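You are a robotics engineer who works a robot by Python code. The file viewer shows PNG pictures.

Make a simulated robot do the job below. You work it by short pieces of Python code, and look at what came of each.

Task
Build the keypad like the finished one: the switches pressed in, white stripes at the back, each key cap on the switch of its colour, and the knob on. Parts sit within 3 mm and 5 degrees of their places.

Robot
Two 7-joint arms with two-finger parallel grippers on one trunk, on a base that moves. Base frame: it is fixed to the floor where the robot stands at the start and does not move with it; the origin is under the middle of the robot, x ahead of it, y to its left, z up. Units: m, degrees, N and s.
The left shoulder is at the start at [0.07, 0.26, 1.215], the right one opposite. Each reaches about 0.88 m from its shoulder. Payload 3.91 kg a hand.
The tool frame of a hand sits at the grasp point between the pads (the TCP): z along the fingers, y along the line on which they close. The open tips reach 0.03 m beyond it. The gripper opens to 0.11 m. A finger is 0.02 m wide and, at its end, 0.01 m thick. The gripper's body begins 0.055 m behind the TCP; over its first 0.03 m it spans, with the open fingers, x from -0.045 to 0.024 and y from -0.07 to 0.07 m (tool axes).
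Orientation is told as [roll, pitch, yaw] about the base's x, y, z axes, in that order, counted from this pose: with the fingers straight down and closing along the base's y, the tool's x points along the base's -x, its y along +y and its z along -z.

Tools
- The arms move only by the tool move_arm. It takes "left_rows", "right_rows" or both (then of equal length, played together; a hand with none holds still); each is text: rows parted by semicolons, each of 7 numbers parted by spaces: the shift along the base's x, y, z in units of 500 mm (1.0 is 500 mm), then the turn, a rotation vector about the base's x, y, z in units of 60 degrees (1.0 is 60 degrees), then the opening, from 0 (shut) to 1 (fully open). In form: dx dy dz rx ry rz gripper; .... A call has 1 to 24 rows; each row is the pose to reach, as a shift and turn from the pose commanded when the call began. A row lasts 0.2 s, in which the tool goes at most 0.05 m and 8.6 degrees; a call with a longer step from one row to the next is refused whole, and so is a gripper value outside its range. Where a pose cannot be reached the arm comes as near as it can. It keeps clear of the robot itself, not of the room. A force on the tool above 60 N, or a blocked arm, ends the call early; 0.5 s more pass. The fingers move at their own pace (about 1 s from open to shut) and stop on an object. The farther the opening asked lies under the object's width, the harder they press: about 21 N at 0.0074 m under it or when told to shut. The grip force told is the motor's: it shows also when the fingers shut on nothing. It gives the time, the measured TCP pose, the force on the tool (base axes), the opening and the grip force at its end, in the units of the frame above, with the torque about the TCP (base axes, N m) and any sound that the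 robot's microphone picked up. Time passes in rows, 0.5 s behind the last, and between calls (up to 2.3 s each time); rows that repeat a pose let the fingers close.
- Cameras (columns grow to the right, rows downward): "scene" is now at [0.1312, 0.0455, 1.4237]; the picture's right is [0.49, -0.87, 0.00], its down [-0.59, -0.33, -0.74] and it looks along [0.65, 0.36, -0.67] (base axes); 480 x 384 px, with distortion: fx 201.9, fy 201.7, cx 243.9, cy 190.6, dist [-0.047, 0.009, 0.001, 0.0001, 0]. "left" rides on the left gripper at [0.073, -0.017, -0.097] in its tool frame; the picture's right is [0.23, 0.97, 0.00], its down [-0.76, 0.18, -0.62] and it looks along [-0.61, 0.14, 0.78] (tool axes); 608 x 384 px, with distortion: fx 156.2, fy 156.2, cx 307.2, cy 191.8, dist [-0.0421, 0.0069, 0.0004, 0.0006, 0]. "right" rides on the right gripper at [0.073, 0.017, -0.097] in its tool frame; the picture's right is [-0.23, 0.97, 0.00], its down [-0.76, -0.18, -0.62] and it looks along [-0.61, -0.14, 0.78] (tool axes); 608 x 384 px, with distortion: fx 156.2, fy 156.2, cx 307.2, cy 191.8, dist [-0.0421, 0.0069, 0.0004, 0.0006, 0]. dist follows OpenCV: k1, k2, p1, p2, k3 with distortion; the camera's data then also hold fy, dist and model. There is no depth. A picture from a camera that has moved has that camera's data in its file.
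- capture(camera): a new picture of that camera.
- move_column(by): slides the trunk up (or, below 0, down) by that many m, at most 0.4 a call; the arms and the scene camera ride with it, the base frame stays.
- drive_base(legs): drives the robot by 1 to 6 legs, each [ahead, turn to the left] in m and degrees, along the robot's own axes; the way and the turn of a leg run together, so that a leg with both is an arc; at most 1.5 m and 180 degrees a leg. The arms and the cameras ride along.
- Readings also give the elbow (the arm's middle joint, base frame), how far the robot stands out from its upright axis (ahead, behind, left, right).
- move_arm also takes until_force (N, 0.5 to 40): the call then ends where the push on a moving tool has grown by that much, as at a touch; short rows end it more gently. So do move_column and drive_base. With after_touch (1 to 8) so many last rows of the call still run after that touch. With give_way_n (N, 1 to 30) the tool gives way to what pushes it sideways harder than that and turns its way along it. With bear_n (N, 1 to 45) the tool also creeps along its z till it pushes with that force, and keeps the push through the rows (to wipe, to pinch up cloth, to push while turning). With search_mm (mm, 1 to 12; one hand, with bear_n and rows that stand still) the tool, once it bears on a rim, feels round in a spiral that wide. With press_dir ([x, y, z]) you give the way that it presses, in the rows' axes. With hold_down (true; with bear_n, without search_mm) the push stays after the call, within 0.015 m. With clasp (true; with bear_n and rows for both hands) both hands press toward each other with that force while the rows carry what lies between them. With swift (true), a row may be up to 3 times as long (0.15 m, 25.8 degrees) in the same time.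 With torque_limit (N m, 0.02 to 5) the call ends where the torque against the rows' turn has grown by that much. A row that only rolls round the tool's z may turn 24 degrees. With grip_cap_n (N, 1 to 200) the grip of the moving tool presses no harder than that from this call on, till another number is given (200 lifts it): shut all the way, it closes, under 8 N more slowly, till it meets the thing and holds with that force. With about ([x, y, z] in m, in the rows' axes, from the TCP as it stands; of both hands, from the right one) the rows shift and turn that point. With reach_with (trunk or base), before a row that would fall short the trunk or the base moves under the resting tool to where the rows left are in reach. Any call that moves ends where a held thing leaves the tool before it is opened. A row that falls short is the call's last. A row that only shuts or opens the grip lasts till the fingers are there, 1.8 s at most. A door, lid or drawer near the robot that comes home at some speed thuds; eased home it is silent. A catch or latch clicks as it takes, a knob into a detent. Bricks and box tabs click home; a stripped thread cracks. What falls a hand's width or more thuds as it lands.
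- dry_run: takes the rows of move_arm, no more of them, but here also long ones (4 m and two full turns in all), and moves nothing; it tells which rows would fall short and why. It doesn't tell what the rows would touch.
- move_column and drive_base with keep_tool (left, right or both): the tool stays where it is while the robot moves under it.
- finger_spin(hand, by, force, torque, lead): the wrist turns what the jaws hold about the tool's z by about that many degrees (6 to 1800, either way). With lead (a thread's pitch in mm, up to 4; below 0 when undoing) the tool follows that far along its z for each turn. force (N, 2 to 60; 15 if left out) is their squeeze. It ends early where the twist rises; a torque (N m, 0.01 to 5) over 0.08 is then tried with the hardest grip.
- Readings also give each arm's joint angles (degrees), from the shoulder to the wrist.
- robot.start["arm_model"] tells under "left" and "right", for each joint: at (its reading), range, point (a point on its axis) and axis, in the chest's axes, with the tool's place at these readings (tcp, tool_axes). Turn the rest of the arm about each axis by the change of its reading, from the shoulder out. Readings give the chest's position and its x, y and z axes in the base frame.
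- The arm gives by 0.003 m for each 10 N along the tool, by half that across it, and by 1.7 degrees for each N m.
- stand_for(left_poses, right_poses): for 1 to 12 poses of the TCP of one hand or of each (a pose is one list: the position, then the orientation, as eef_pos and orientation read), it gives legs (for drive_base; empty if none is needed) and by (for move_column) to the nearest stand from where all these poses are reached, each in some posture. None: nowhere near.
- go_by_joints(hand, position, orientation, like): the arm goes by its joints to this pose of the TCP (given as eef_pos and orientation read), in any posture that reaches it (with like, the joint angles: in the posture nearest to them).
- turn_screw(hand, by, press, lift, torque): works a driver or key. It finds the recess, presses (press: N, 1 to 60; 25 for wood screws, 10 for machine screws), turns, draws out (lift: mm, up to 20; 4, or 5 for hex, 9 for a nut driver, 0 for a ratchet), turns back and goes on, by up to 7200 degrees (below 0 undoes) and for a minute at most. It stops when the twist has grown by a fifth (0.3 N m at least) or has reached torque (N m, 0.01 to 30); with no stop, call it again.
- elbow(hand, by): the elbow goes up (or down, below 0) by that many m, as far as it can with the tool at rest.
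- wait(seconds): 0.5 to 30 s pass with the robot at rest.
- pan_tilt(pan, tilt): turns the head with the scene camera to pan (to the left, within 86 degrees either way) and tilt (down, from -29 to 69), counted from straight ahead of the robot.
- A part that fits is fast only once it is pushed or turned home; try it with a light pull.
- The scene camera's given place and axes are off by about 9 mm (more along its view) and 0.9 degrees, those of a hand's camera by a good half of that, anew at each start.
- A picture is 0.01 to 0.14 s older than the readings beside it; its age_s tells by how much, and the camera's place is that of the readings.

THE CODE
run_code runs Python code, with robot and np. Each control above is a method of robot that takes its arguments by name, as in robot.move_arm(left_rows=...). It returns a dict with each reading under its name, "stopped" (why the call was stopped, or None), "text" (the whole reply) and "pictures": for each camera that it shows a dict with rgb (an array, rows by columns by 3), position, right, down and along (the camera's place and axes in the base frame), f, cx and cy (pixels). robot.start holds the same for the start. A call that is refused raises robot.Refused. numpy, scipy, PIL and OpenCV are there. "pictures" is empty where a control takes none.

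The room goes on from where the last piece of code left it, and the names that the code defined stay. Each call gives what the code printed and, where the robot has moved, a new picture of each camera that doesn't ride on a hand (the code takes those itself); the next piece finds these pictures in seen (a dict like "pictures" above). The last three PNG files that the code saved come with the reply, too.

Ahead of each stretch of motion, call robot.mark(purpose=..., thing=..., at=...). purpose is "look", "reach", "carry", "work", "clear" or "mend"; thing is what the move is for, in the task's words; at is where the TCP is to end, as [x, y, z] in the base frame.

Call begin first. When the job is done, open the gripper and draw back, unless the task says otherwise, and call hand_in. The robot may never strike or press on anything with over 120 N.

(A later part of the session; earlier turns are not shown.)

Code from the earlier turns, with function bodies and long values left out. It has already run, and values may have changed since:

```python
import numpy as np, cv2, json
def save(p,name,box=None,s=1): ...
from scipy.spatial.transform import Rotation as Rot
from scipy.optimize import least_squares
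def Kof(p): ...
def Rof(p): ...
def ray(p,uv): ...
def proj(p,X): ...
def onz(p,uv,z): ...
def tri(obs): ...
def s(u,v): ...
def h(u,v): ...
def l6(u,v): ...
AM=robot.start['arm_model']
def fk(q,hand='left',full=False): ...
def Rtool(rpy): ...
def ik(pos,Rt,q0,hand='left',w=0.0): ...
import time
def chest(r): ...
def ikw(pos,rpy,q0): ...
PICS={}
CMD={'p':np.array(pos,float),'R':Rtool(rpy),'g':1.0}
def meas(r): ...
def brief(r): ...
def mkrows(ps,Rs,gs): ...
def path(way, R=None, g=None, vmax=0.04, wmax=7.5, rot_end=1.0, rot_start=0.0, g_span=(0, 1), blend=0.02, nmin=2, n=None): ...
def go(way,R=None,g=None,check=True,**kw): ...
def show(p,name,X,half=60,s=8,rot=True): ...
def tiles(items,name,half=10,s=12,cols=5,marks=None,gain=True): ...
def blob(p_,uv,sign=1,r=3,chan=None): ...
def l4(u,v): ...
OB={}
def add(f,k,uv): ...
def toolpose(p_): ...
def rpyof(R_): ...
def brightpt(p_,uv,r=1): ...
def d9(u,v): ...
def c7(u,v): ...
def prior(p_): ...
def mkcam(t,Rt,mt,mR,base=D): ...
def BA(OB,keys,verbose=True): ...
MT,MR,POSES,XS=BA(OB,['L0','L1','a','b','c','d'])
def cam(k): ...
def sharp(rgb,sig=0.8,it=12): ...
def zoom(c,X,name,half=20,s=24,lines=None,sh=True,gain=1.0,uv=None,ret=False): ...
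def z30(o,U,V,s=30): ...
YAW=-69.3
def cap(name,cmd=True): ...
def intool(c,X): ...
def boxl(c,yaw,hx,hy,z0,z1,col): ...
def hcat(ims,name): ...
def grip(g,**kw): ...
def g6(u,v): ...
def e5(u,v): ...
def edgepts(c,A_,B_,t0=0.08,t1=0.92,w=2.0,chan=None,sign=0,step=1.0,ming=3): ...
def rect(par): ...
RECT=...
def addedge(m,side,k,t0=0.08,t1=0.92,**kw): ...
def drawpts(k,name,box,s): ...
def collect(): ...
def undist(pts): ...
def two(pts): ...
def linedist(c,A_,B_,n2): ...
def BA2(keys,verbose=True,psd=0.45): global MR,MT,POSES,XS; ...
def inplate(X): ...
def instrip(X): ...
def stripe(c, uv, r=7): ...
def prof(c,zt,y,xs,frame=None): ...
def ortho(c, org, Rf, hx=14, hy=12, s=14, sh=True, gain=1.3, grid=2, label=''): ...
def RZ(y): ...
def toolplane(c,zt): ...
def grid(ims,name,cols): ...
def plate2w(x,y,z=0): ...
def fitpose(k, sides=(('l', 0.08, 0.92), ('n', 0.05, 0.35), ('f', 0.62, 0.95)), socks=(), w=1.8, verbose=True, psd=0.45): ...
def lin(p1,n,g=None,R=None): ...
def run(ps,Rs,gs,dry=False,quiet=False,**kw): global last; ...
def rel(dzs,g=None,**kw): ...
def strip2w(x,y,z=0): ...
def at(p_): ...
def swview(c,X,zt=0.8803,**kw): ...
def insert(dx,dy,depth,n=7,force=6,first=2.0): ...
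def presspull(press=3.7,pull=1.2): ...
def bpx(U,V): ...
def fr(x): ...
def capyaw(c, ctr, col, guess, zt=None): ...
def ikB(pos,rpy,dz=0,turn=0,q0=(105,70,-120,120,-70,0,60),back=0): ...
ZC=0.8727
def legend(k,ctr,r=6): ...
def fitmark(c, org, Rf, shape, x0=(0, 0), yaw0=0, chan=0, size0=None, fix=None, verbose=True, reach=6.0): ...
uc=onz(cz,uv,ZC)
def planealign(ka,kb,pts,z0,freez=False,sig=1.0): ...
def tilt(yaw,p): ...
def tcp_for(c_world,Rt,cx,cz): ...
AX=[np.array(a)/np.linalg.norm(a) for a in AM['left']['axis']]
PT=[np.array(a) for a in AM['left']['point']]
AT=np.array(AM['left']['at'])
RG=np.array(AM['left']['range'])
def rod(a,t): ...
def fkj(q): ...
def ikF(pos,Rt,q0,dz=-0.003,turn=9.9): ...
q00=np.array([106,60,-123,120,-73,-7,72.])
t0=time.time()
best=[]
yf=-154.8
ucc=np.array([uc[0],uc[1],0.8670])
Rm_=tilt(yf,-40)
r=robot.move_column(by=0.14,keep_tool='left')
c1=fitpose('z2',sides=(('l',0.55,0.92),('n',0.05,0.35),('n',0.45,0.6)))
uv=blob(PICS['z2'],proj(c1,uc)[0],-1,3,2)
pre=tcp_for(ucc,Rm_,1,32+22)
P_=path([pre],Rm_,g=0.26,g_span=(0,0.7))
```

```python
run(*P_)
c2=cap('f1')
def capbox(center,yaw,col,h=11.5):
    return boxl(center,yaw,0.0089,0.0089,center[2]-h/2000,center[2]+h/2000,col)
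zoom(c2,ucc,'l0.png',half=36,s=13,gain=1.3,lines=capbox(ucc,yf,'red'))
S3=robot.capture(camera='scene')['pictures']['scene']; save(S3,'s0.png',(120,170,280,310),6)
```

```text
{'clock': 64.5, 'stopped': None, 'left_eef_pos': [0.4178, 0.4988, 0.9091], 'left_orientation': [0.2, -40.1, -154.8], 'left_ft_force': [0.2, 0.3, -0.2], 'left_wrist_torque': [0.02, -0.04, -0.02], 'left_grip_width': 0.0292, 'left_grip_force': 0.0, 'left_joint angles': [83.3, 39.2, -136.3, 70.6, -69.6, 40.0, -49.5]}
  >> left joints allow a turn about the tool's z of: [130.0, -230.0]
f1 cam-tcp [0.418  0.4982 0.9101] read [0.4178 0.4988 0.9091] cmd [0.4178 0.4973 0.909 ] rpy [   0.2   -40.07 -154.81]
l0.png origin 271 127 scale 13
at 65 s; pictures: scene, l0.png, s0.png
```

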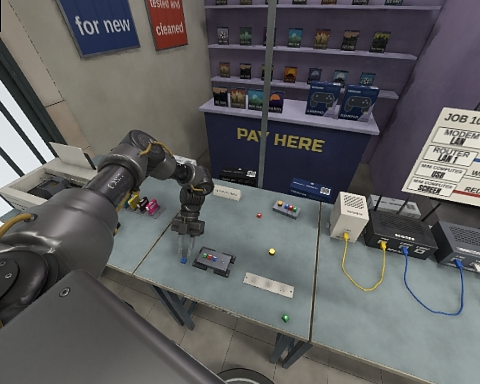

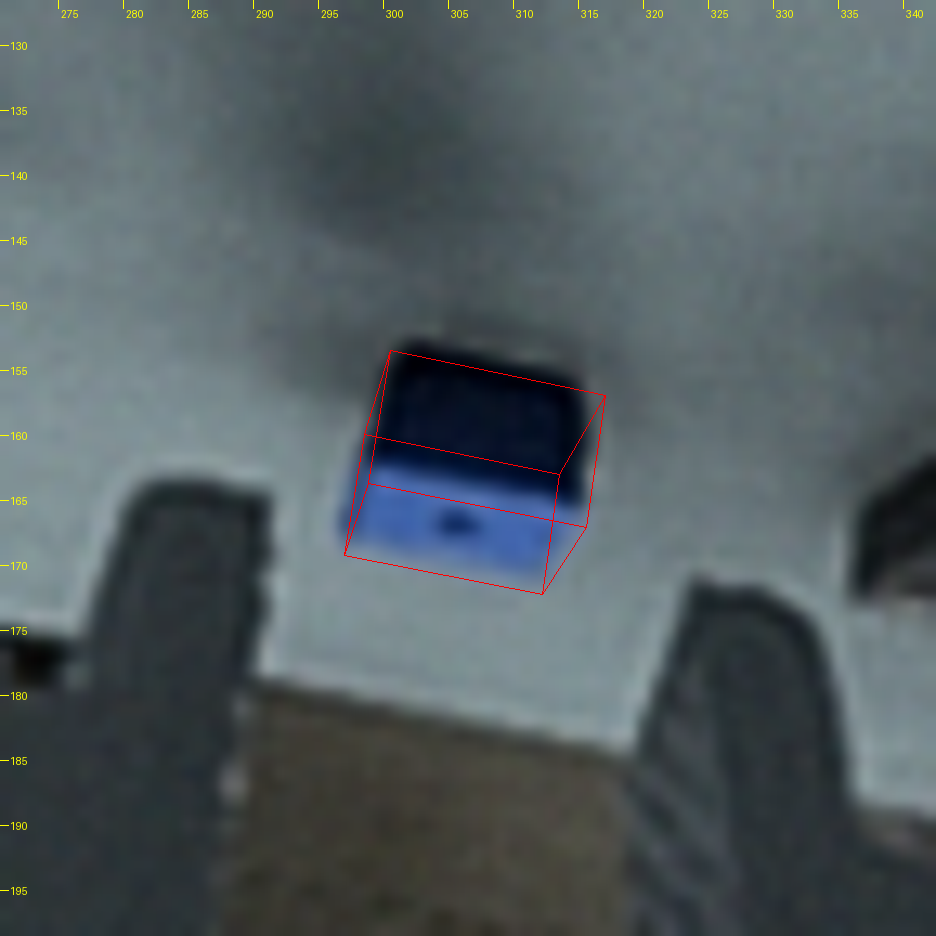

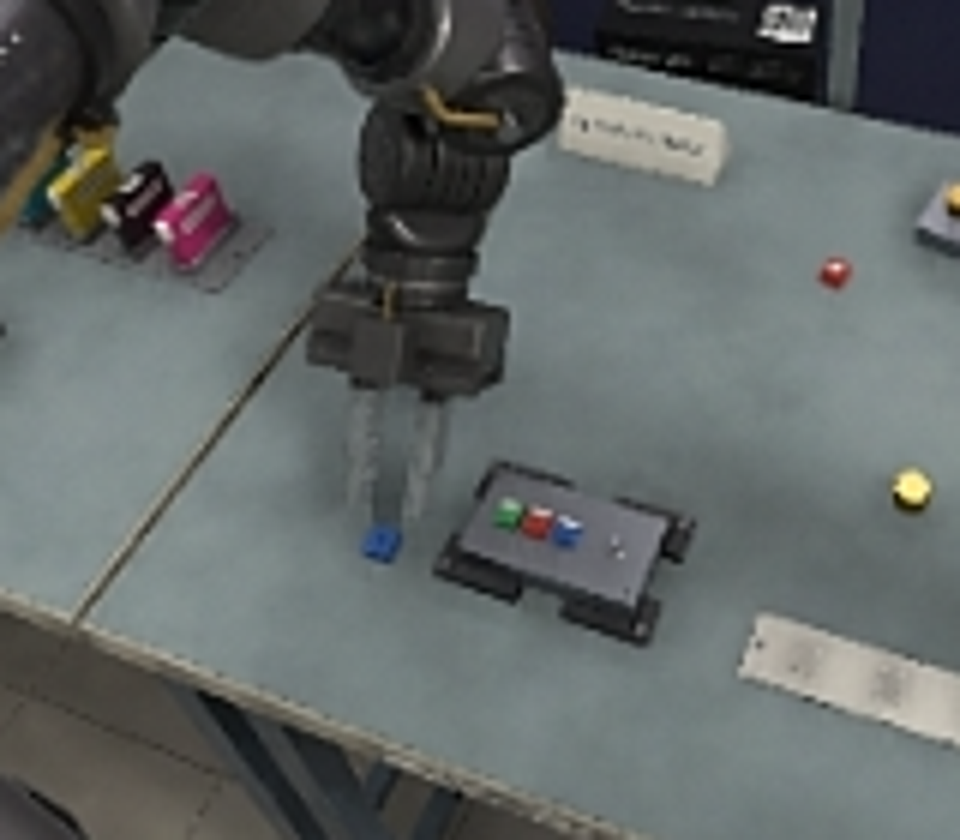

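```python
uvf=blob(PICS['f1'],(305.7,166.8),-1,2,2)
X,e=tri([(cam('z'),blob(PICS['z'],proj(cam('z'),uc)[0],-1,3,2)),(c1,uv),(c2,uvf)]); print(X.round(4),e)
print('table edge', onz(c2,(305,181.8),0.8605), onz(cam('z'),(180,100),0.8605))
ZTB=X[2]-0.0112; ucc=np.array([X[0],X[1],X[2]-0.0056]); print(ZTB)
d1=np.array([np.sin(np.radians(40)),np.cos(np.radians(40))]); d2=np.array([-d1[1],d1[0]])
cc1=(29.4+1.3-5.6)*d1+(26.95+1.5-8.9)*d2; print(cc1)
tg=tcp_for(ucc,Rm_,*cc1); d=tg-c2['tcp']; print(d.round(4))
CMD['p']=c2['tcp'].copy()
r=run(*lin(tg,4),until_force=3)
c3=cap('f2',cmd=False)
print('cap in tool',intool(c3,ucc))
zoom(c3,ucc,'l0.png',half=30,s=14,gain=1.5,lines=capbox(ucc,yf,'red',11.2))
```

```text
[0.387  0.4828 0.8716] [array([ 0.1, -0.3]), array([-0. , -0.2]), array([0.5, 0.3])]
table edge [0.30300044 0.42897495 0.8605    ] [0.29205161 0.44459578 0.8605    ]
0.8604389218678407
[ 1.15780014 31.79421329]
[-0.0132 -0.0069 -0.0183]
{'clock': 65.8, 'stopped': None, 'left_eef_pos': [0.4047, 0.4932, 0.8918], 'left_orientation': [0.1, -40.1, -154.8], 'left_ft_force': [0.0, -0.3, 0.4], 'left_wrist_torque': [0.0, 0.04, 0.01], 'left_grip_width': 0.0292, 'left_grip_force': 0.0, 'left_joint angles': [80.9, 40.0, -135.1, 71.9, -67.6, 37.6, -47.8]}
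  >> left joints allow a turn about the tool's z of: [130.0, -220.0]
f2 cam-tcp [0.4046 0.4933 0.8917] read [0.4047 0.4932 0.8918] cmd [0.4047 0.4911 0.8911] rpy [ 1.2000e-01 -4.0040e+01 -1.5482e+02]
cap in tool [ 0.9  1.9 32.8]
l0.png origin 278 144 scale 14
at 66 s; pictures: scene, l0.png
```

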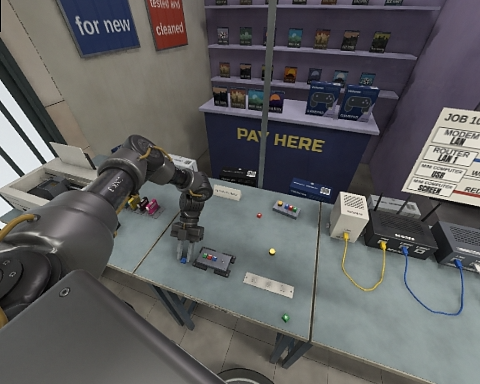

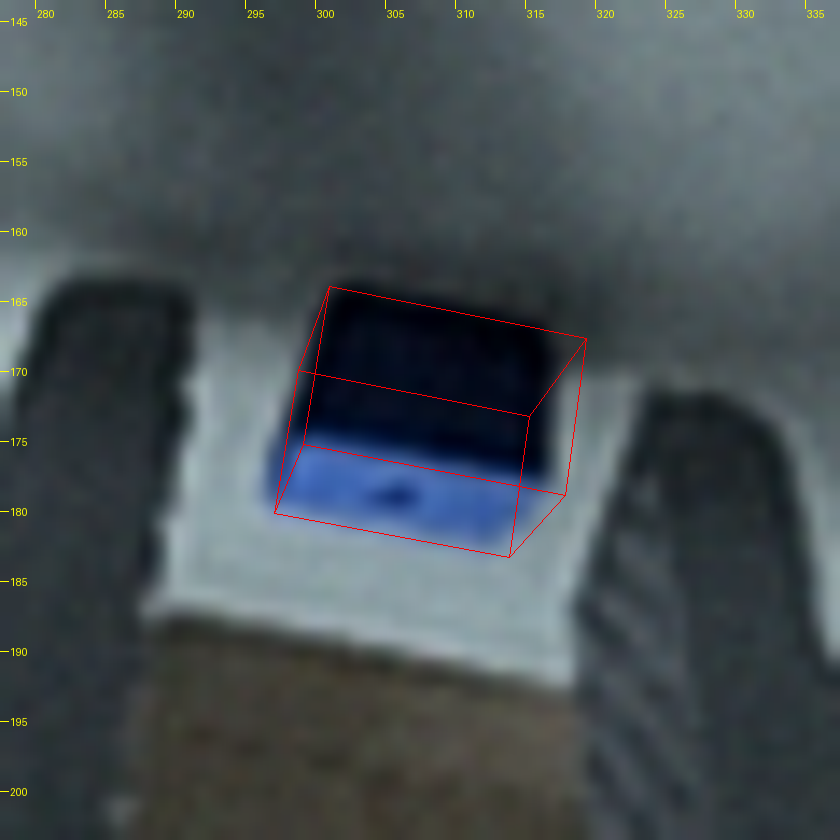

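```python
p1=CMD['p']+Rm_@np.array([0,0.0005,0.0012])
r=run([p1,p1],[Rm_]*2,[0.26,0.0])
c4=cap('f3',cmd=False)
print('cap in tool',intool(c4,ucc))
hcat([zoom(c_,None,None,uv=(307,174),half=22,s=14,gain=1.6,ret=True) for c_ in (c3,c4)],'l0.png')
```

```text
{'clock': 66.7, 'stopped': None, 'left_eef_pos': [0.4038, 0.4915, 0.8924], 'left_orientation': [0.1, -39.9, -154.8], 'left_ft_force': [-0.7, -0.3, -0.2], 'left_wrist_torque': [0.02, 0.0, 0.04], 'left_grip_width': 0.0171, 'left_grip_force': 20.7, 'left_joint angles': [80.9, 40.2, -134.9, 72.4, -67.5, 37.3, -47.4]}
  >> left joints allow a turn about the tool's z of: [130.0, -220.0]
f3 cam-tcp [0.4048 0.4906 0.89  ] read [0.4038 0.4915 0.8924] cmd [0.4042 0.4904 0.8902] rpy [   0.17  -39.94 -154.87]
cap in tool [ 1.5  0.  31.6]
at 67 s; pictures: scene, l0.png
```

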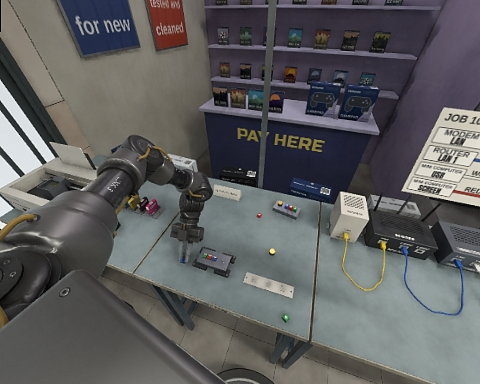

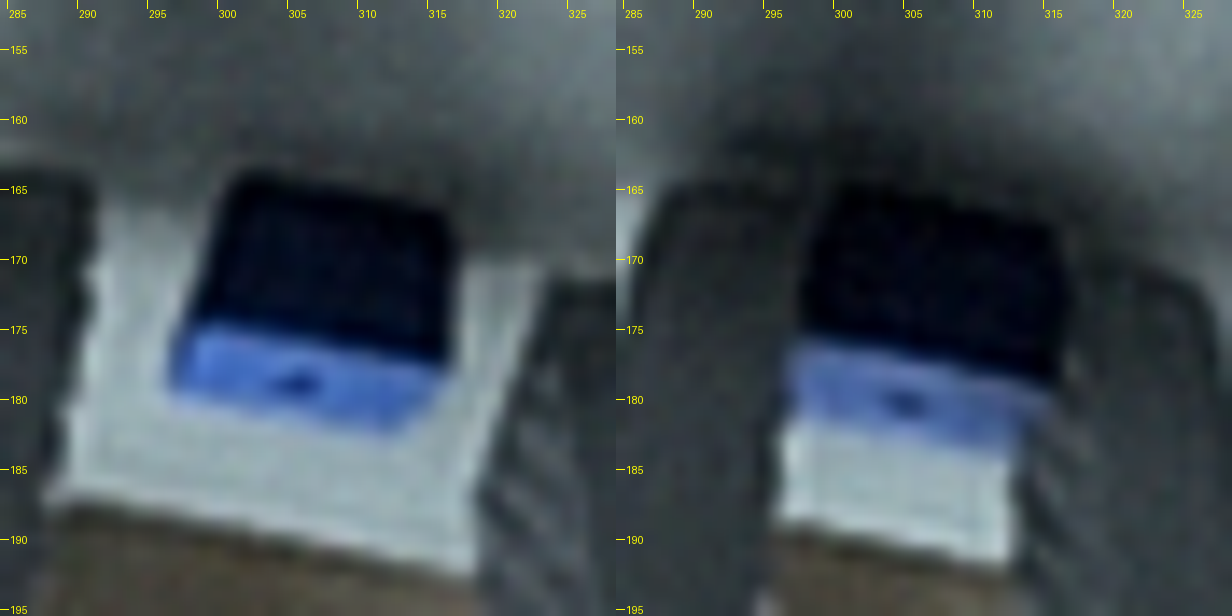

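```python
def swing(c_tool,pitch0,pitch1,end_center,lift,n=13,yaw=None,g=None,yaw1=None):
    yaw=yf if yaw is None else yaw; yaw1=yaw if yaw1 is None else yaw1
    c0=CMD['p']+CMD['R']@np.array([c_tool[0],0,c_tool[1]])*1e-3
    ps=[];Rs=[]
    for i in range(1,n+1):
        t=i/n; tr=np.clip((t-0.04)/0.92,0,1); u=0.75*tr+0.25*(3*tr*tr-2*tr**3)
        R_=tilt(yaw+(yaw1-yaw)*u,pitch0+(pitch1-pitch0)*u)
        c_=c0+(np.array(end_center)-c0)*u+np.array([0,0,lift*np.sin(np.pi*t)**0.6 if t<1 else 0])
        ps.append(tcp_for(c_,R_,*c_tool)); Rs.append(R_)
    return ps,Rs,[CMD['g'] if g is None else g]*n
ct1=(1.3,31.6)
c0=CMD['p']+CMD['R']@np.array([ct1[0],0,ct1[1]])*1e-3; print(c0)
endc=np.array([c0[0],c0[1],ZTB+0.0089+0.003])+RZ(YAW)@np.array([-0.012,0.004,0])
P_=swing(ct1,-40,47.5,endc,0.008,n=13)
t=run(*P_,dry=True)
robot.mark(purpose='mend',thing='blue key cap: first quarter turn',at=at(P_[0][-1]-[0,0,0.003]))
assert 'every row' in t
r=run(*P_)
c5=cap('f4')
zoom(c5,None,'l0.png',uv=(307,174),half=26,s=16,gain=1.4)
```

```text
[0.38673191 0.48213496 0.86517704]
13 rows: every row is in reach
{'clock': 69.9, 'stopped': None, 'left_eef_pos': [0.3649, 0.4836, 0.8933], 'left_orientation': [0.4, 47.5, -154.4], 'left_ft_force': [1.1, 0.4, -0.3], 'left_wrist_torque': [-0.01, -0.01, -0.01], 'left_grip_width': 0.0171, 'left_grip_force': 21.0, 'left_joint angles': [28.5, 66.3, -115.9, 123.1, 74.2, -50.6, -126.9]}
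  >> left joints allow a turn about the tool's z of: [40.0, -300.0]
f4 cam-tcp [0.3634 0.4834 0.8921] read [0.3649 0.4836 0.8933] cmd [0.3644 0.4845 0.8927] rpy [   0.44   47.48 -154.36]
l0.png origin 281 148 scale 16
at 70 s; pictures: scene, l0.png
```

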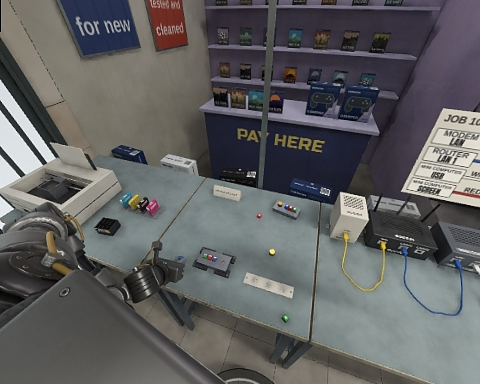

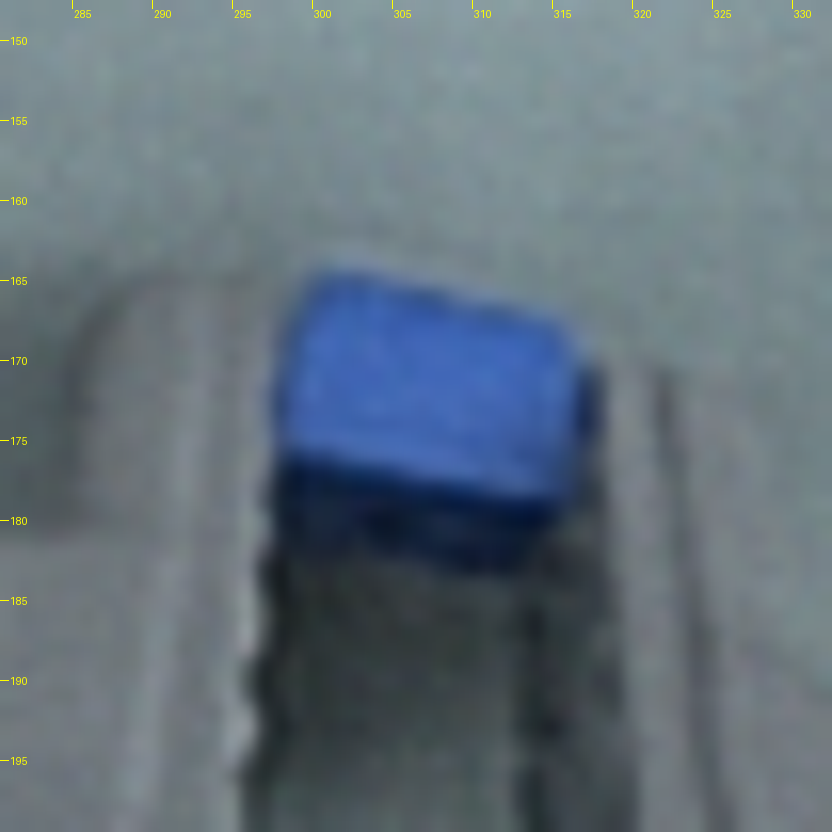

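```python
r=rel([-1.2,-2.4,-3.6,-4.8,-6],until_force=2.0)
c6=cap('f5',cmd=False)
print('cap centre',(c6['tcp']+c6['Rt']@np.array([ct1[0],0,ct1[1]])*1e-3).round(4),'pad corner',(c6['tcp']+c6['Rt']@np.array([-0.01,0,0.03])).round(4))
if r['stopped']:
    grip(0.26)
    c7_=cap('f6',cmd=False)
    hcat([zoom(c_,None,None,uv=(307,174),half=22,s=14,gain=1.4,ret=True) for c_ in (c6,c7_)],'l0.png')
```

```text
{'clock': 71.7, 'stopped': "stopped in row 5 (left hand): the force on the tool changed by as much as was asked; the commanded pose now lies on the row's line, as far along as the tool got", 'left_eef_pos': [0.3659, 0.4829, 0.8881], 'left_orientation': [0.4, 47.5, -154.5], 'left_ft_force': [0.0, -0.2, 0.5], 'left_wrist_torque': [-0.01, 0.03, -0.03], 'left_grip_width': 0.0171, 'left_grip_force': 21.1, 'left_joint angles': [24.6, 66.4, -110.6, 122.3, 71.7, -50.0, -126.6]}
  >> left joints allow a turn about the tool's z of: [40.0, -300.0]
  >> stopped in row 5 (left hand): the force on the tool changed by as much as was asked; the commanded pose now lies on the row's line, as far along as the tool got
f5 cam-tcp [0.3652 0.4837 0.8886] read [0.3659 0.4829 0.8881] cmd [0.3644 0.4845 0.8881] rpy [   0.38   47.47 -154.54]
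cap centre [0.3875 0.4935 0.8679] pad corner [0.3795 0.4897 0.8607]
{'clock': 72.2, 'stopped': None, 'left_eef_pos': [0.366, 0.4831, 0.8879], 'left_orientation': [0.4, 47.5, -154.5], 'left_ft_force': [-0.6, 1.3, -1.5], 'left_wrist_torque': [0.0, 0.02, -0.03], 'left_grip_width': 0.0281, 'left_grip_force': 0.2, 'left_joint angles': [24.6, 66.4, -110.6, 122.3, 71.7, -50.1, -126.6]}
  >> left joints allow a turn about the tool's z of: [40.0, -300.0]
f6 cam-tcp [0.3653 0.4838 0.8884] read [0.366  0.4831 0.8879] cmd [0.3644 0.4845 0.8881] rpy [   0.37   47.46 -154.55]
at 72 s; pictures: scene, l0.png
```

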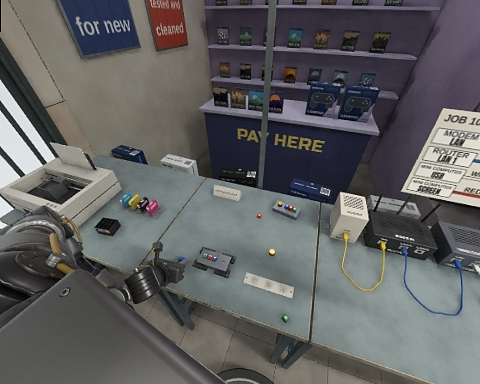

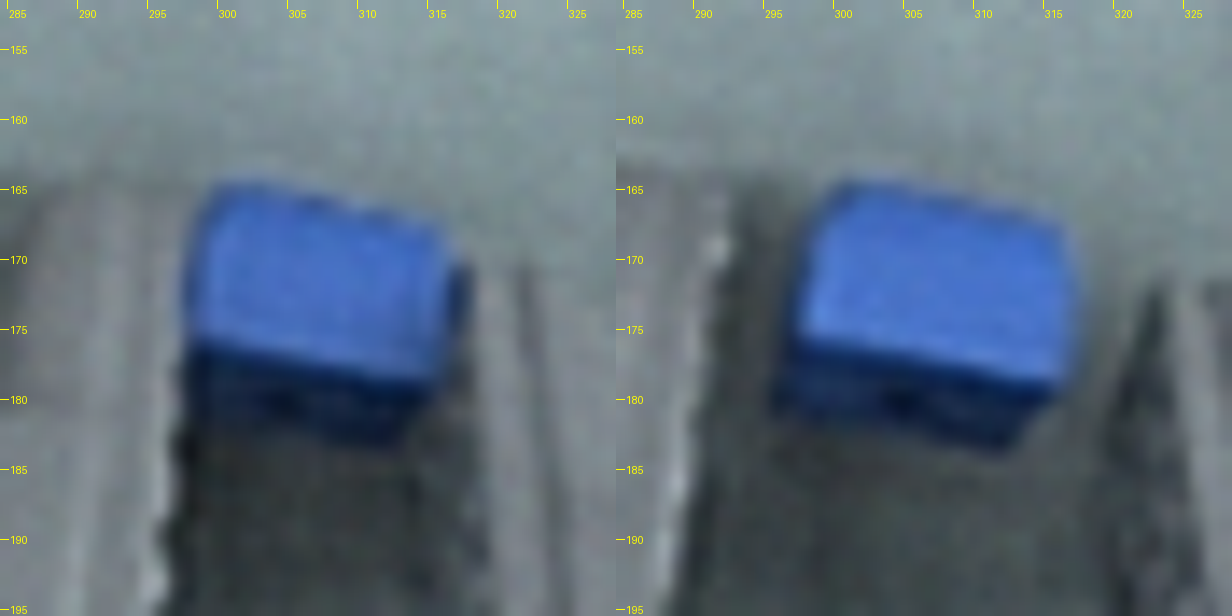

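```python
ZTB=0.8600
e1=onz(c7_,(306.3,177.4),ZTB+0.018); e2=onz(c7_,(308.3,165.6),ZTB+0.0165); print(e1.round(4),e2.round(4),np.linalg.norm((e1-e2)[:2]))
hdir=RZ(yf)@np.array([-1,0,0]); side=e1+hdir*0.0056; side[2]=ZTB+0.0089; print(side.round(4))
a1=np.radians(41); a2=np.radians(51.5)
D1=np.array([np.sin(a1),np.cos(a1)]); D2=np.array([-np.sin(a2),np.cos(a2)])
ct2=np.linalg.solve(np.array([D1,D2]),[D1@[10,30]+1.3-8.9,D2@[-10,30]+1.2-5.6]); print(ct2)
CMD['p']=c7_['tcp']*0.7+CMD['p']*0.3
P_=swing(ct2,47.5,-41,side+[0,0,0.0005],0.005,n=13)
t=run(*P_,dry=True)
robot.mark(purpose='mend',thing='blue key cap: grip again for the second quarter turn',at=at(P_[0][-1]))
assert 'every row' in t
r=run(*P_)
c8=cap('f7')
print('cap in tool',intool(c8,side),'pad corner',(c8['tcp']+c8['Rt']@np.array([0.01,0,0.03])).round(4))
def sidebox(c,col): return boxl(c,yf,0.0056,0.0089,c[2]-0.0089,c[2]+0.0089,col)
zoom(c8,None,'l0.png',uv=(307,174),half=26,s=16,gain=1.4,lines=sidebox(side,'red'))
```

```text
[0.382  0.4916 0.878 ] [0.3929 0.4964 0.8765] 0.01188969836604319
[0.3871 0.494  0.8689]
[-3.23582413 31.43562763]
13 rows: every row is in reach
{'clock': 75.4, 'stopped': None, 'left_eef_pos': [0.4071, 0.5042, 0.8912], 'left_orientation': [-0.1, -40.8, -154.4], 'left_ft_force': [0.0, -0.1, -0.1], 'left_wrist_torque': [0.0, 0.01, -0.05], 'left_grip_width': 0.0281, 'left_grip_force': 0.1, 'left_joint angles': [76.4, 39.8, -127.6, 64.0, -76.6, 36.0, -56.1]}
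  >> left joints allow a turn about the tool's z of: [120.0, -230.0]
f7 cam-tcp [0.407  0.5041 0.8899] read [0.4071 0.5042 0.8912] cmd [0.408  0.5038 0.891 ] rpy [-6.0000e-02 -4.0800e+01 -1.5449e+02]
cap in tool [-2.9  0.4 31.3] pad corner [0.3965 0.4989 0.8614]
l0.png origin 281 148 scale 16
at 75 s; pictures: scene, l0.png
```

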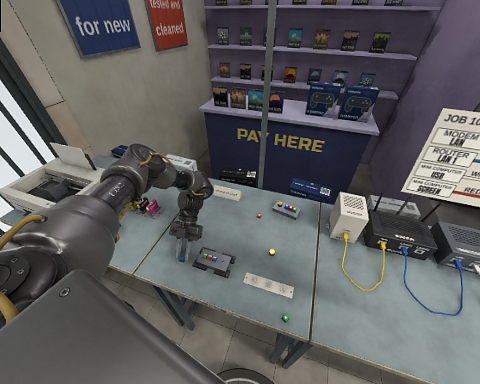

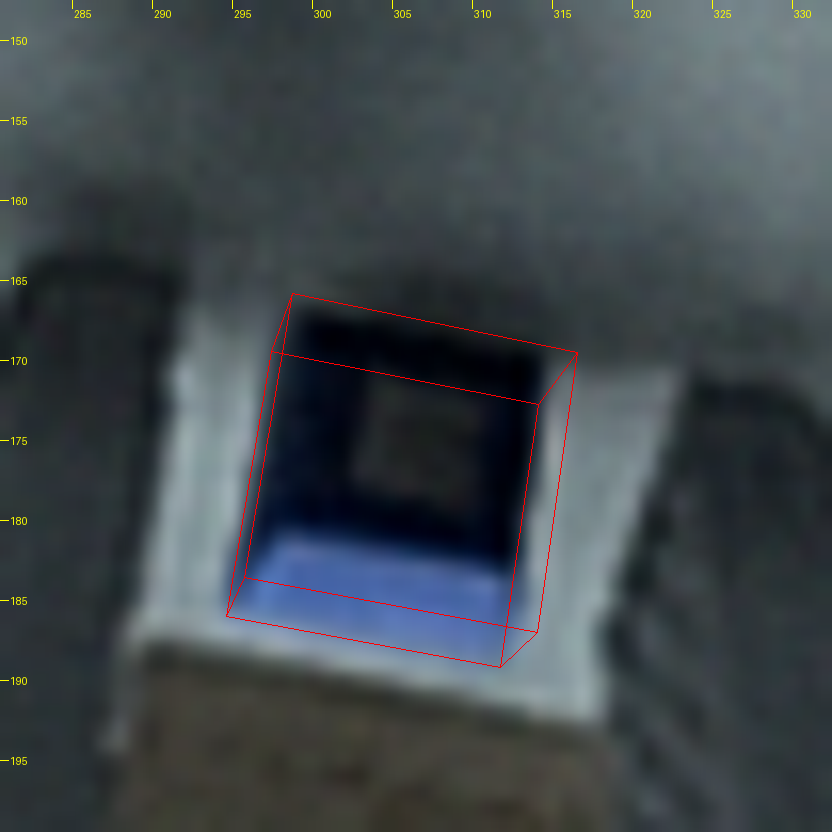

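```python
r=grip(0.0)
c9=cap('f8')
assert 0.0155<r['left_grip_width']<0.018
ct2=(-2.6,31.6)
c0=CMD['p']+CMD['R']@np.array([ct2[0],0,ct2[1]])*1e-3; print(c0)
endc=np.array([c0[0],c0[1],0.8595+0.0056+0.003])
P_=swing(ct2,-41,51.5,endc,0.008,n=13)
t=run(*P_,dry=True)
robot.mark(purpose='mend',thing='blue key cap: second quarter turn',at=at(P_[0][-1]-[0,0,0.003]))
assert 'every row' in t
r=run(*P_)
c10=cap('f9')
hcat([zoom(c_,None,None,uv=(307,176),half=22,s=14,gain=1.4,ret=True) for c_ in (c9,c10)],'l0.png')
```

```text
{'clock': 76.2, 'stopped': None, 'left_eef_pos': [0.4073, 0.5042, 0.8913], 'left_orientation': [-0.1, -40.8, -154.4], 'left_ft_force': [-1.0, 0.3, 0.2], 'left_wrist_torque': [0.02, 0.0, 0.04], 'left_grip_width': 0.0172, 'left_grip_force': 20.6, 'left_joint angles': [76.4, 39.9, -127.6, 64.0, -76.6, 35.9, -56.1]}
  >> left joints allow a turn about the tool's z of: [120.0, -230.0]
f8 cam-tcp [0.4073 0.5041 0.8899] read [0.4073 0.5042 0.8913] cmd [0.408  0.5038 0.891 ] rpy [-6.0000e-02 -4.0790e+01 -1.5449e+02]
[0.38742088 0.49415822 0.86885881]
13 rows: every row is in reach
Traceback (most recent call last):
  File "code59", line 12, in <module>
    r=run(*P_)
  File "code28", line 9, in run
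    r=robot.move_arm(left_rows=mkrows(ps[i:i+24],Rs[i:i+24],gs[i:i+24]),**kw); last=r
Refused: row 7 steps farther than a row can; nothing moved
at 76 s; pictures: scene
```

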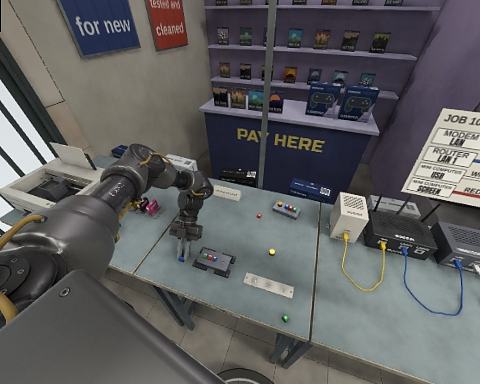

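```python
P_=swing(ct2,-41,51.5,endc,0.008,n=14)
r=run(*P_)
c10=cap('f9')
hcat([zoom(c_,None,None,uv=(307,176),half=22,s=14,gain=1.4,ret=True) for c_ in (c9,c10)],'l0.png')
```

```text
{'clock': 79.7, 'stopped': None, 'left_eef_pos': [0.3661, 0.485, 0.891], 'left_orientation': [0.1, 51.4, -154.5], 'left_ft_force': [0.3, -0.8, 0.5], 'left_wrist_torque': [-0.02, -0.02, 0.01], 'left_grip_width': 0.0171, 'left_grip_force': 21.0, 'left_joint angles': [20.0, 64.7, -107.2, 121.2, 78.2, -46.8, -132.5]}
  >> left joints allow a turn about the tool's z of: [40.0, -300.0]
f9 cam-tcp [0.3655 0.4854 0.8909] read [0.3661 0.485  0.891 ] cmd [0.3665 0.4843 0.8898] rpy [ 6.000e-02  5.137e+01 -1.545e+02]
at 80 s; pictures: scene, l0.png
```

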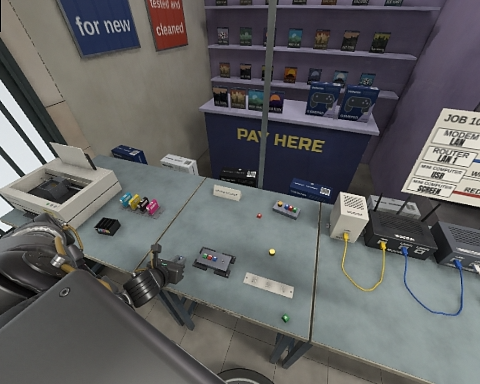

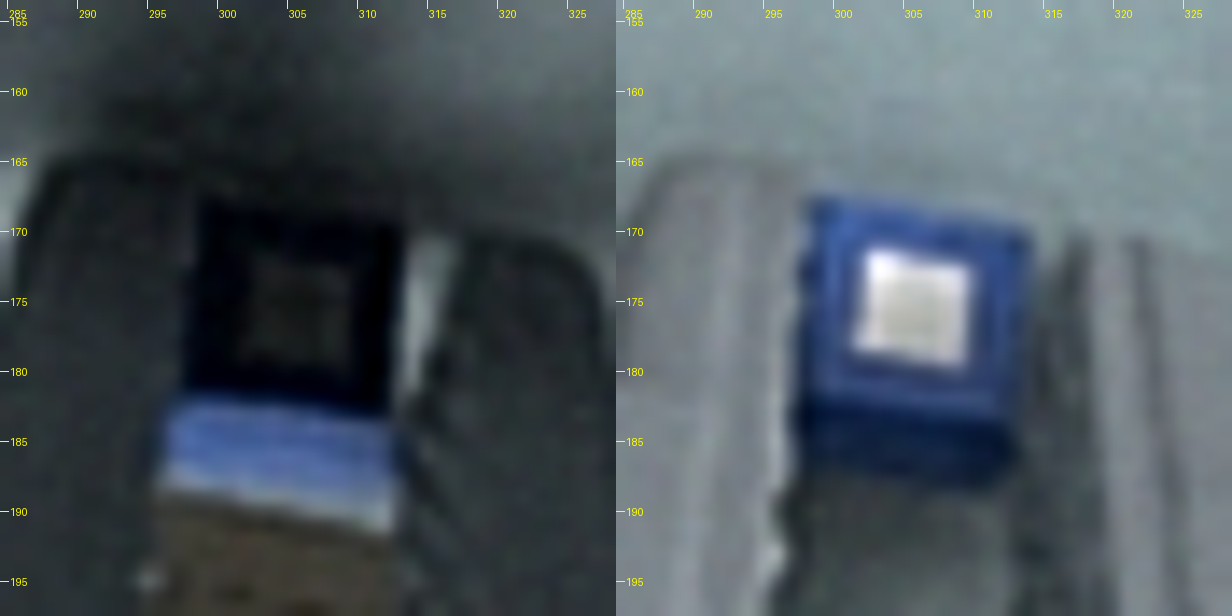

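```python
r=rel([-1.5,-3,-4.2,-5.4,-6.6],until_force=2.0)
c11=cap('f10',cmd=False)
print('cap centre',(c11['tcp']+c11['Rt']@np.array([ct2[0],0,ct2[1]])*1e-3).round(4),'pad corner',(c11['tcp']+c11['Rt']@np.array([-0.01,0,0.03])).round(4))
assert r['stopped']
grip(0.26,quiet=True)
c12=cap('f11',cmd=False)
ZC=0.8712
m=fitmark(c12,np.array([0.3875,0.4942,ZC]),RZ(yf),'sq',(0,0))
up=np.array([0.3875,0.4942,ZC])+RZ(yf)@np.array([m[0],m[1],0])*1e-3; print(up.round(4))
hcat([zoom(c_,None,None,uv=(307,176),half=22,s=14,gain=1.4,ret=True) for c_ in (c11,c12)],'l0.png')
save(PICS['f11'],'l1.png',None,2)
```

```text
{'clock': 80.9, 'stopped': "stopped in row 4 (left hand): the force on the tool changed by as much as was asked; the commanded pose now lies on the row's line, as far along as the tool got", 'left_eef_pos': [0.3659, 0.4857, 0.8873], 'left_orientation': [0.2, 51.4, -154.6], 'left_ft_force': [0.2, 0.4, 0.4], 'left_wrist_torque': [0.0, -0.07, 0.0], 'left_grip_width': 0.0171, 'left_grip_force': 21.1, 'left_joint angles': [16.8, 64.7, -102.7, 120.5, 75.7, -46.2, -132.0]}
  >> left joints allow a turn about the tool's z of: [40.0, -300.0]
  >> stopped in row 4 (left hand): the force on the tool changed by as much as was asked; the commanded pose now lies on the row's line, as far along as the tool got
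f10 cam-tcp [0.3652 0.4847 0.8886] read [0.3659 0.4857 0.8873] cmd [0.3665 0.4843 0.8873] rpy [   0.18   51.39 -154.63]
cap centre [0.3864 0.495  0.8662] pad corner [0.3811 0.4925 0.8614]
f11 cam-tcp [0.3648 0.4848 0.8885] read [0.3655 0.4858 0.8873] cmd [0.3665 0.4843 0.8873] rpy [ 1.0000e-01  5.1400e+01 -1.5464e+02]
mark sq [ 1.05 -1.65  2.06  3.82  0.64] rms 2.6
[0.3859 0.4952 0.8712]
at 82 s; pictures: scene, l0.png, l1.png
```

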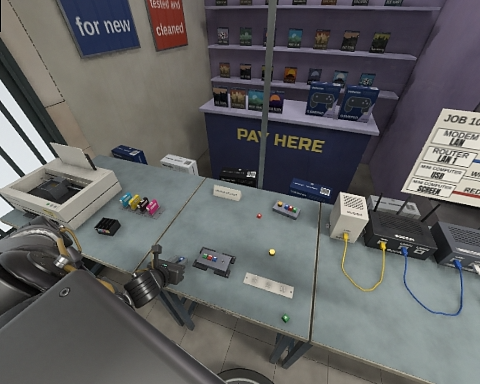

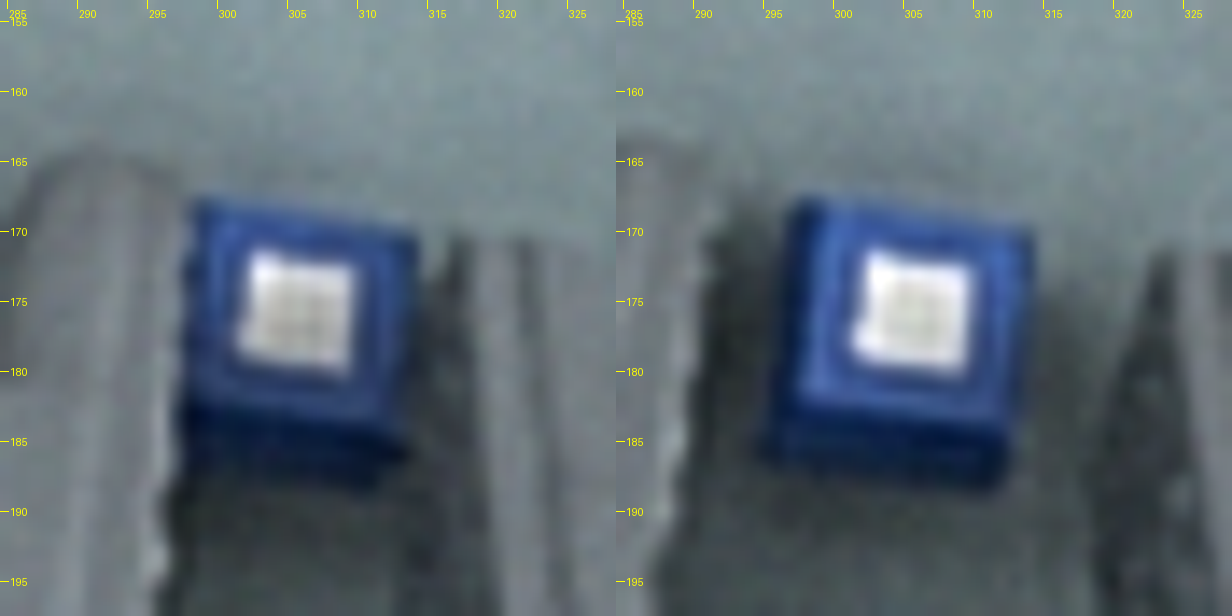

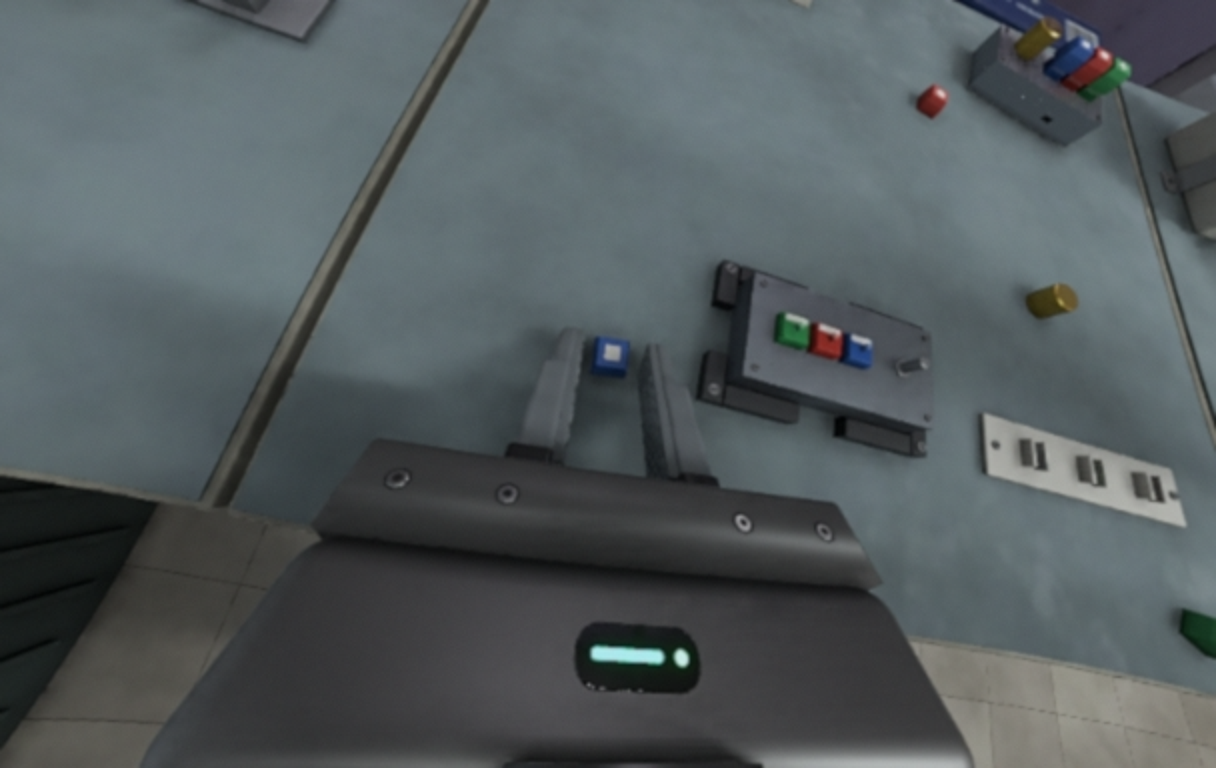

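```python
CMD['p']=c12['tcp']*0.5+CMD['p']*0.5
endc=np.array([up[0],up[1],0.8613])
P_=swing((-0.8,30),51.5,0,endc,0.004,n=9)
t=run(*P_,dry=True)
robot.mark(purpose='reach',thing='blue key cap',at=at(P_[0][-1]))
assert 'every row' in t
r=run(*P_)
c13=cap('f12')
m=fitmark(c13,*toolplane(c13,20.0),'sq',(0.8,0))
hcat([ortho(c13,*toolplane(c13,20.0),hx=18,hy=15,s=14,gain=1.4),zoom(c13,None,None,uv=(307,176),half=30,s=8,gain=1.4,ret=True)],'l0.png')
save(PICS['f12'],'l1.png',None,2)
```

```text
9 rows: every row is in reach
{'clock': 83.9, 'stopped': None, 'left_eef_pos': [0.3852, 0.4954, 0.8924], 'left_orientation': [0.3, 0.1, -154.7], 'left_ft_force': [0.3, 0.1, 0.3], 'left_wrist_torque': [-0.03, 0.0, 0.01], 'left_grip_width': 0.0293, 'left_grip_force': 0.0, 'left_joint angles': [61.5, 67.8, -97.1, 110.9, -61.1, -21.2, -36.4]}
  >> left joints allow a turn about the tool's z of: [140.0, -210.0]
f12 cam-tcp [0.3859 0.4952 0.8912] read [0.3852 0.4954 0.8924] cmd [0.3866 0.4956 0.8913] rpy [ 2.8000e-01  6.0000e-02 -1.5469e+02]
mark sq [0.37 0.64 3.19 3.76 0.63] rms 3.4
at 84 s; pictures: scene, l0.png, l1.png
```

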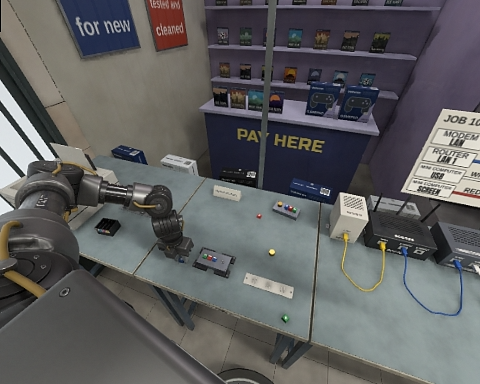

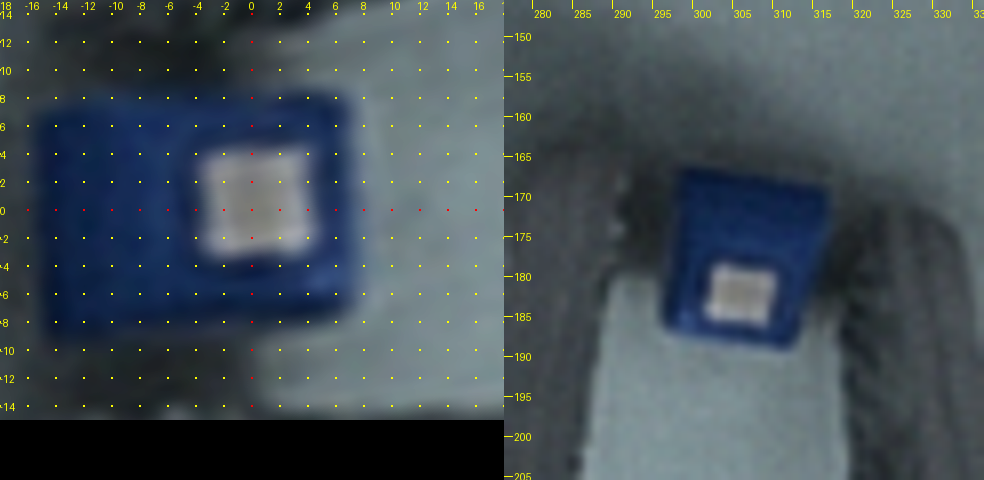

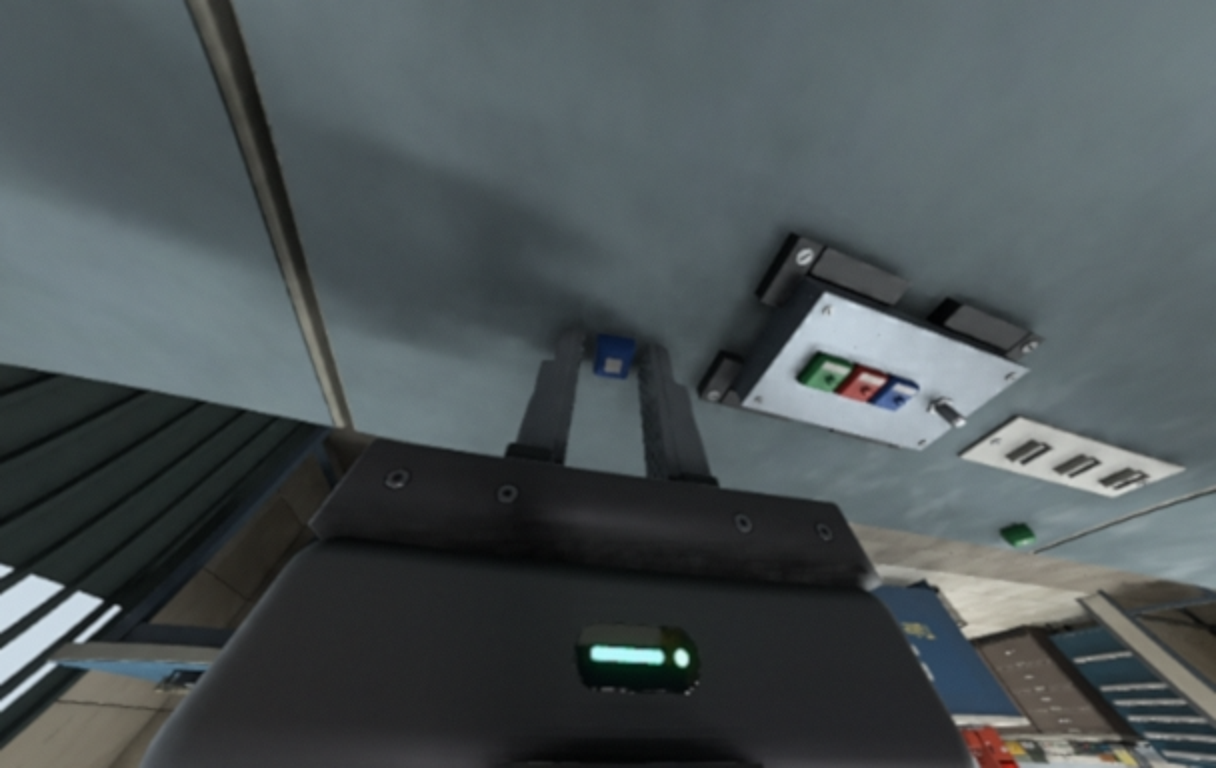

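```python
ALL=(('l',0.08,0.92),('n',0.06,0.94),('r',0.08,0.92),('f',0.06,0.94))
fitpose('f11',sides=(('l',0.08,0.92),('n',0.06,0.94),('r',0.08,0.92),('f',0.06,0.94)),w=1.5)
fitpose('f12',sides=(('l',0.08,0.92),('n',0.06,0.94),('r',0.6,0.92),('r',0.05,0.25),('f',0.06,0.94)),w=1.5)
for k in ('f11','f12'):
    for sd in 'nrfl': addedge('strip',sd,k,w=1.5) if not (k=='f12' and sd=='r') else None
grid([drawpts('f11',0,(340,120,600,270),4),drawpts('f12',0,(340,110,600,260),4)],'l0.png',1)
for k in ('f11','f12'):
    c_=cam(k); m=fitmark(c_,up,RZ(yf),'sq',(0,0),yaw0=2); add('bcap2',k,proj(c_,up+RZ(yf)@np.array([m[0],m[1],0])*1e-3)[0])
add('bs_fl','f12',blob(PICS['f12'],h(804,257),1,5)); OB['bs_fl'].pop('L1',None); OB['bs_fl'].pop('L0',None)
for k in ('s','o'):
    for f in ('bs_nl','bs_fl'):
        P0=XS[f].copy(); P0[2]=0.871
        if f=='bs_fl': P0=onz(cam('g'),OB['bs_fl']['g'],0.871)
        add(f,k,blob(PICS[k],proj(cam(k),P0)[0],1,4))
add('bs_nl','f11',blob(PICS['f11'],h(713,389),1,3)); add('bs_nl','f12',blob(PICS['f12'],h(713,395),1,2))
OLD=(MT.copy(),MR.copy(),{k:v.copy() for k,v in RECT.items()},dict(POSES))
KEYS=['L0','L1','a','b','c','d','e','g','h','o','s','f11','f12']
BA2(KEYS,psd=0.55)
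```

```text
f11 shift [ 0.46 -0.5  -0.4  -0.03  0.03 -0.02] res px [ 0.02 -0.09  0.53  0.39 -0.05 -0.14  0.95  0.92] tcp in plate [-117.44  -55.09    5.67] cmd in plate None rpy [ 1.3000e-01  5.1350e+01 -1.5464e+02]
f12 shift [-0.04 -0.28 -0.54  0.08  0.02 -0.05] res px [ 0.11  0.04 -0.04 -0.11 -0.03  0.02  0.18  0.08  0.08 -0.16] tcp in plate [-119.96  -32.49    9.26] cmd in plate [-120.13  -31.65    9.44] rpy [ 2.0000e-01  7.0000e-02 -1.5475e+02]
mark sq [-0.04  0.61  2.11  3.81  0.64] rms 2.6
mark sq [0.33 0.81 3.25 3.76 0.64] rms 3.3
mount [ 8.24  1.   -1.96  0.38 -0.02  0.47 -0.44  0.92 -0.14  0.09] sd [0.32 0.19 0.59 0.05 0.07 0.07 0.25 0.2  0.55 0.07] cost 85.0 322 136
L0 [-0.3   0.73  0.34  0.01 -0.01  0.04] [0.3773 0.4364 1.1645]
L1 [ 0.08  0.5  -0.42  0.01  0.02 -0.02] [0.4884 0.4362 1.1646]
a [ 0.23 -0.32  0.16 -0.02 -0.02 -0.  ] [0.7203 0.3595 1.1304]
b [-0.2   0.02 -0.02 -0.    0.   -0.  ] [0.9048 0.3348 0.9539]
c [ 0.63 -0.28 -0.16  0.05 -0.02  0.04] [0.5752 0.3137 0.9705]
d [-0.38 -0.13  0.28 -0.04  0.    0.03] [0.5033 0.2381 0.9313]
e [-0.02  0.19  0.06  0.02  0.   -0.04] [0.4956 0.2382 0.9063]
g [-0.09  0.1  -0.3   0.    0.01  0.04] [0.4587 0.3925 0.9339]
h [-0.72  0.13  1.02  0.    0.    0.01] [0.4589 0.3934 0.922 ]
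o [-0.22 -0.08  0.54  0.01 -0.   -0.02] [0.453  0.4094 0.9235]
s [ 0.44  0.07 -0.8   0.01 -0.   -0.  ] [0.4458 0.4305 0.9204]
f11 [ 0.16 -0.56 -0.01  0.02  0.05 -0.  ] [0.3653 0.4847 0.8879]
f12 [ 0.15  0.12 -0.32  0.02  0.02 -0.04] [0.386  0.4955 0.8913]
{'bs_nl o': [0.37, -0.04], 'bs_nl f12': [0.09, 0.56], 'platen f11': [0.68, 0.48], 'platef f11': [0.79, 0.78], 'fing 0.110 -1 1': [0.46, -0.03], 'fing 0.036 -1 1': [-0.15, 0.65]}
bs_nr [0.4479 0.3207 0.8702] [0.3 0.4 0.7]
bs_nl [0.4019 0.442  0.869 ] [0.3 0.3 0.8]
bs_fl [0.4695 0.468  0.8702] [0.3 0.3 0.8]
bs_fr [0.5151 0.3461 0.8707] [0.4 0.3 0.8]
ss_l [0.4856 0.2648 0.8672] [0.6 0.8 2.4]
rcap [0.7459 0.3975 0.8716] [0.9 0.4 1. ]
fB [0.8488 0.3193 0.9018] [1.5 0.5 1.7]
fR [0.8502 0.3007 0.9033] [2.2 0.4 2.4]
fG [0.8519 0.2827 0.9045] [3.5 0.9 3.7]
bcap [0.4182 0.49   0.8722] [0.3 0.3 1.1]
shaft [0.4709 0.3616 0.8948] [0.3 0.4 0.8]
bcap2 [0.386  0.4946 0.8713] [0.4 0.4 0.7]
plate [ 4.58700e-01  3.94400e-01  8.81700e-01 -6.93795e+01  5.76000e-02
  2.92000e-02] [0.25 0.29 0.63 0.08 0.12 0.08]
strip [ 5.14100e-01  1.90000e-01  8.62700e-01 -6.93533e+01  8.49000e-02
  1.95000e-02] [0.44 0.55 0.66 0.1  0.25 0.11]
at 84 s; pictures: l0.png
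```

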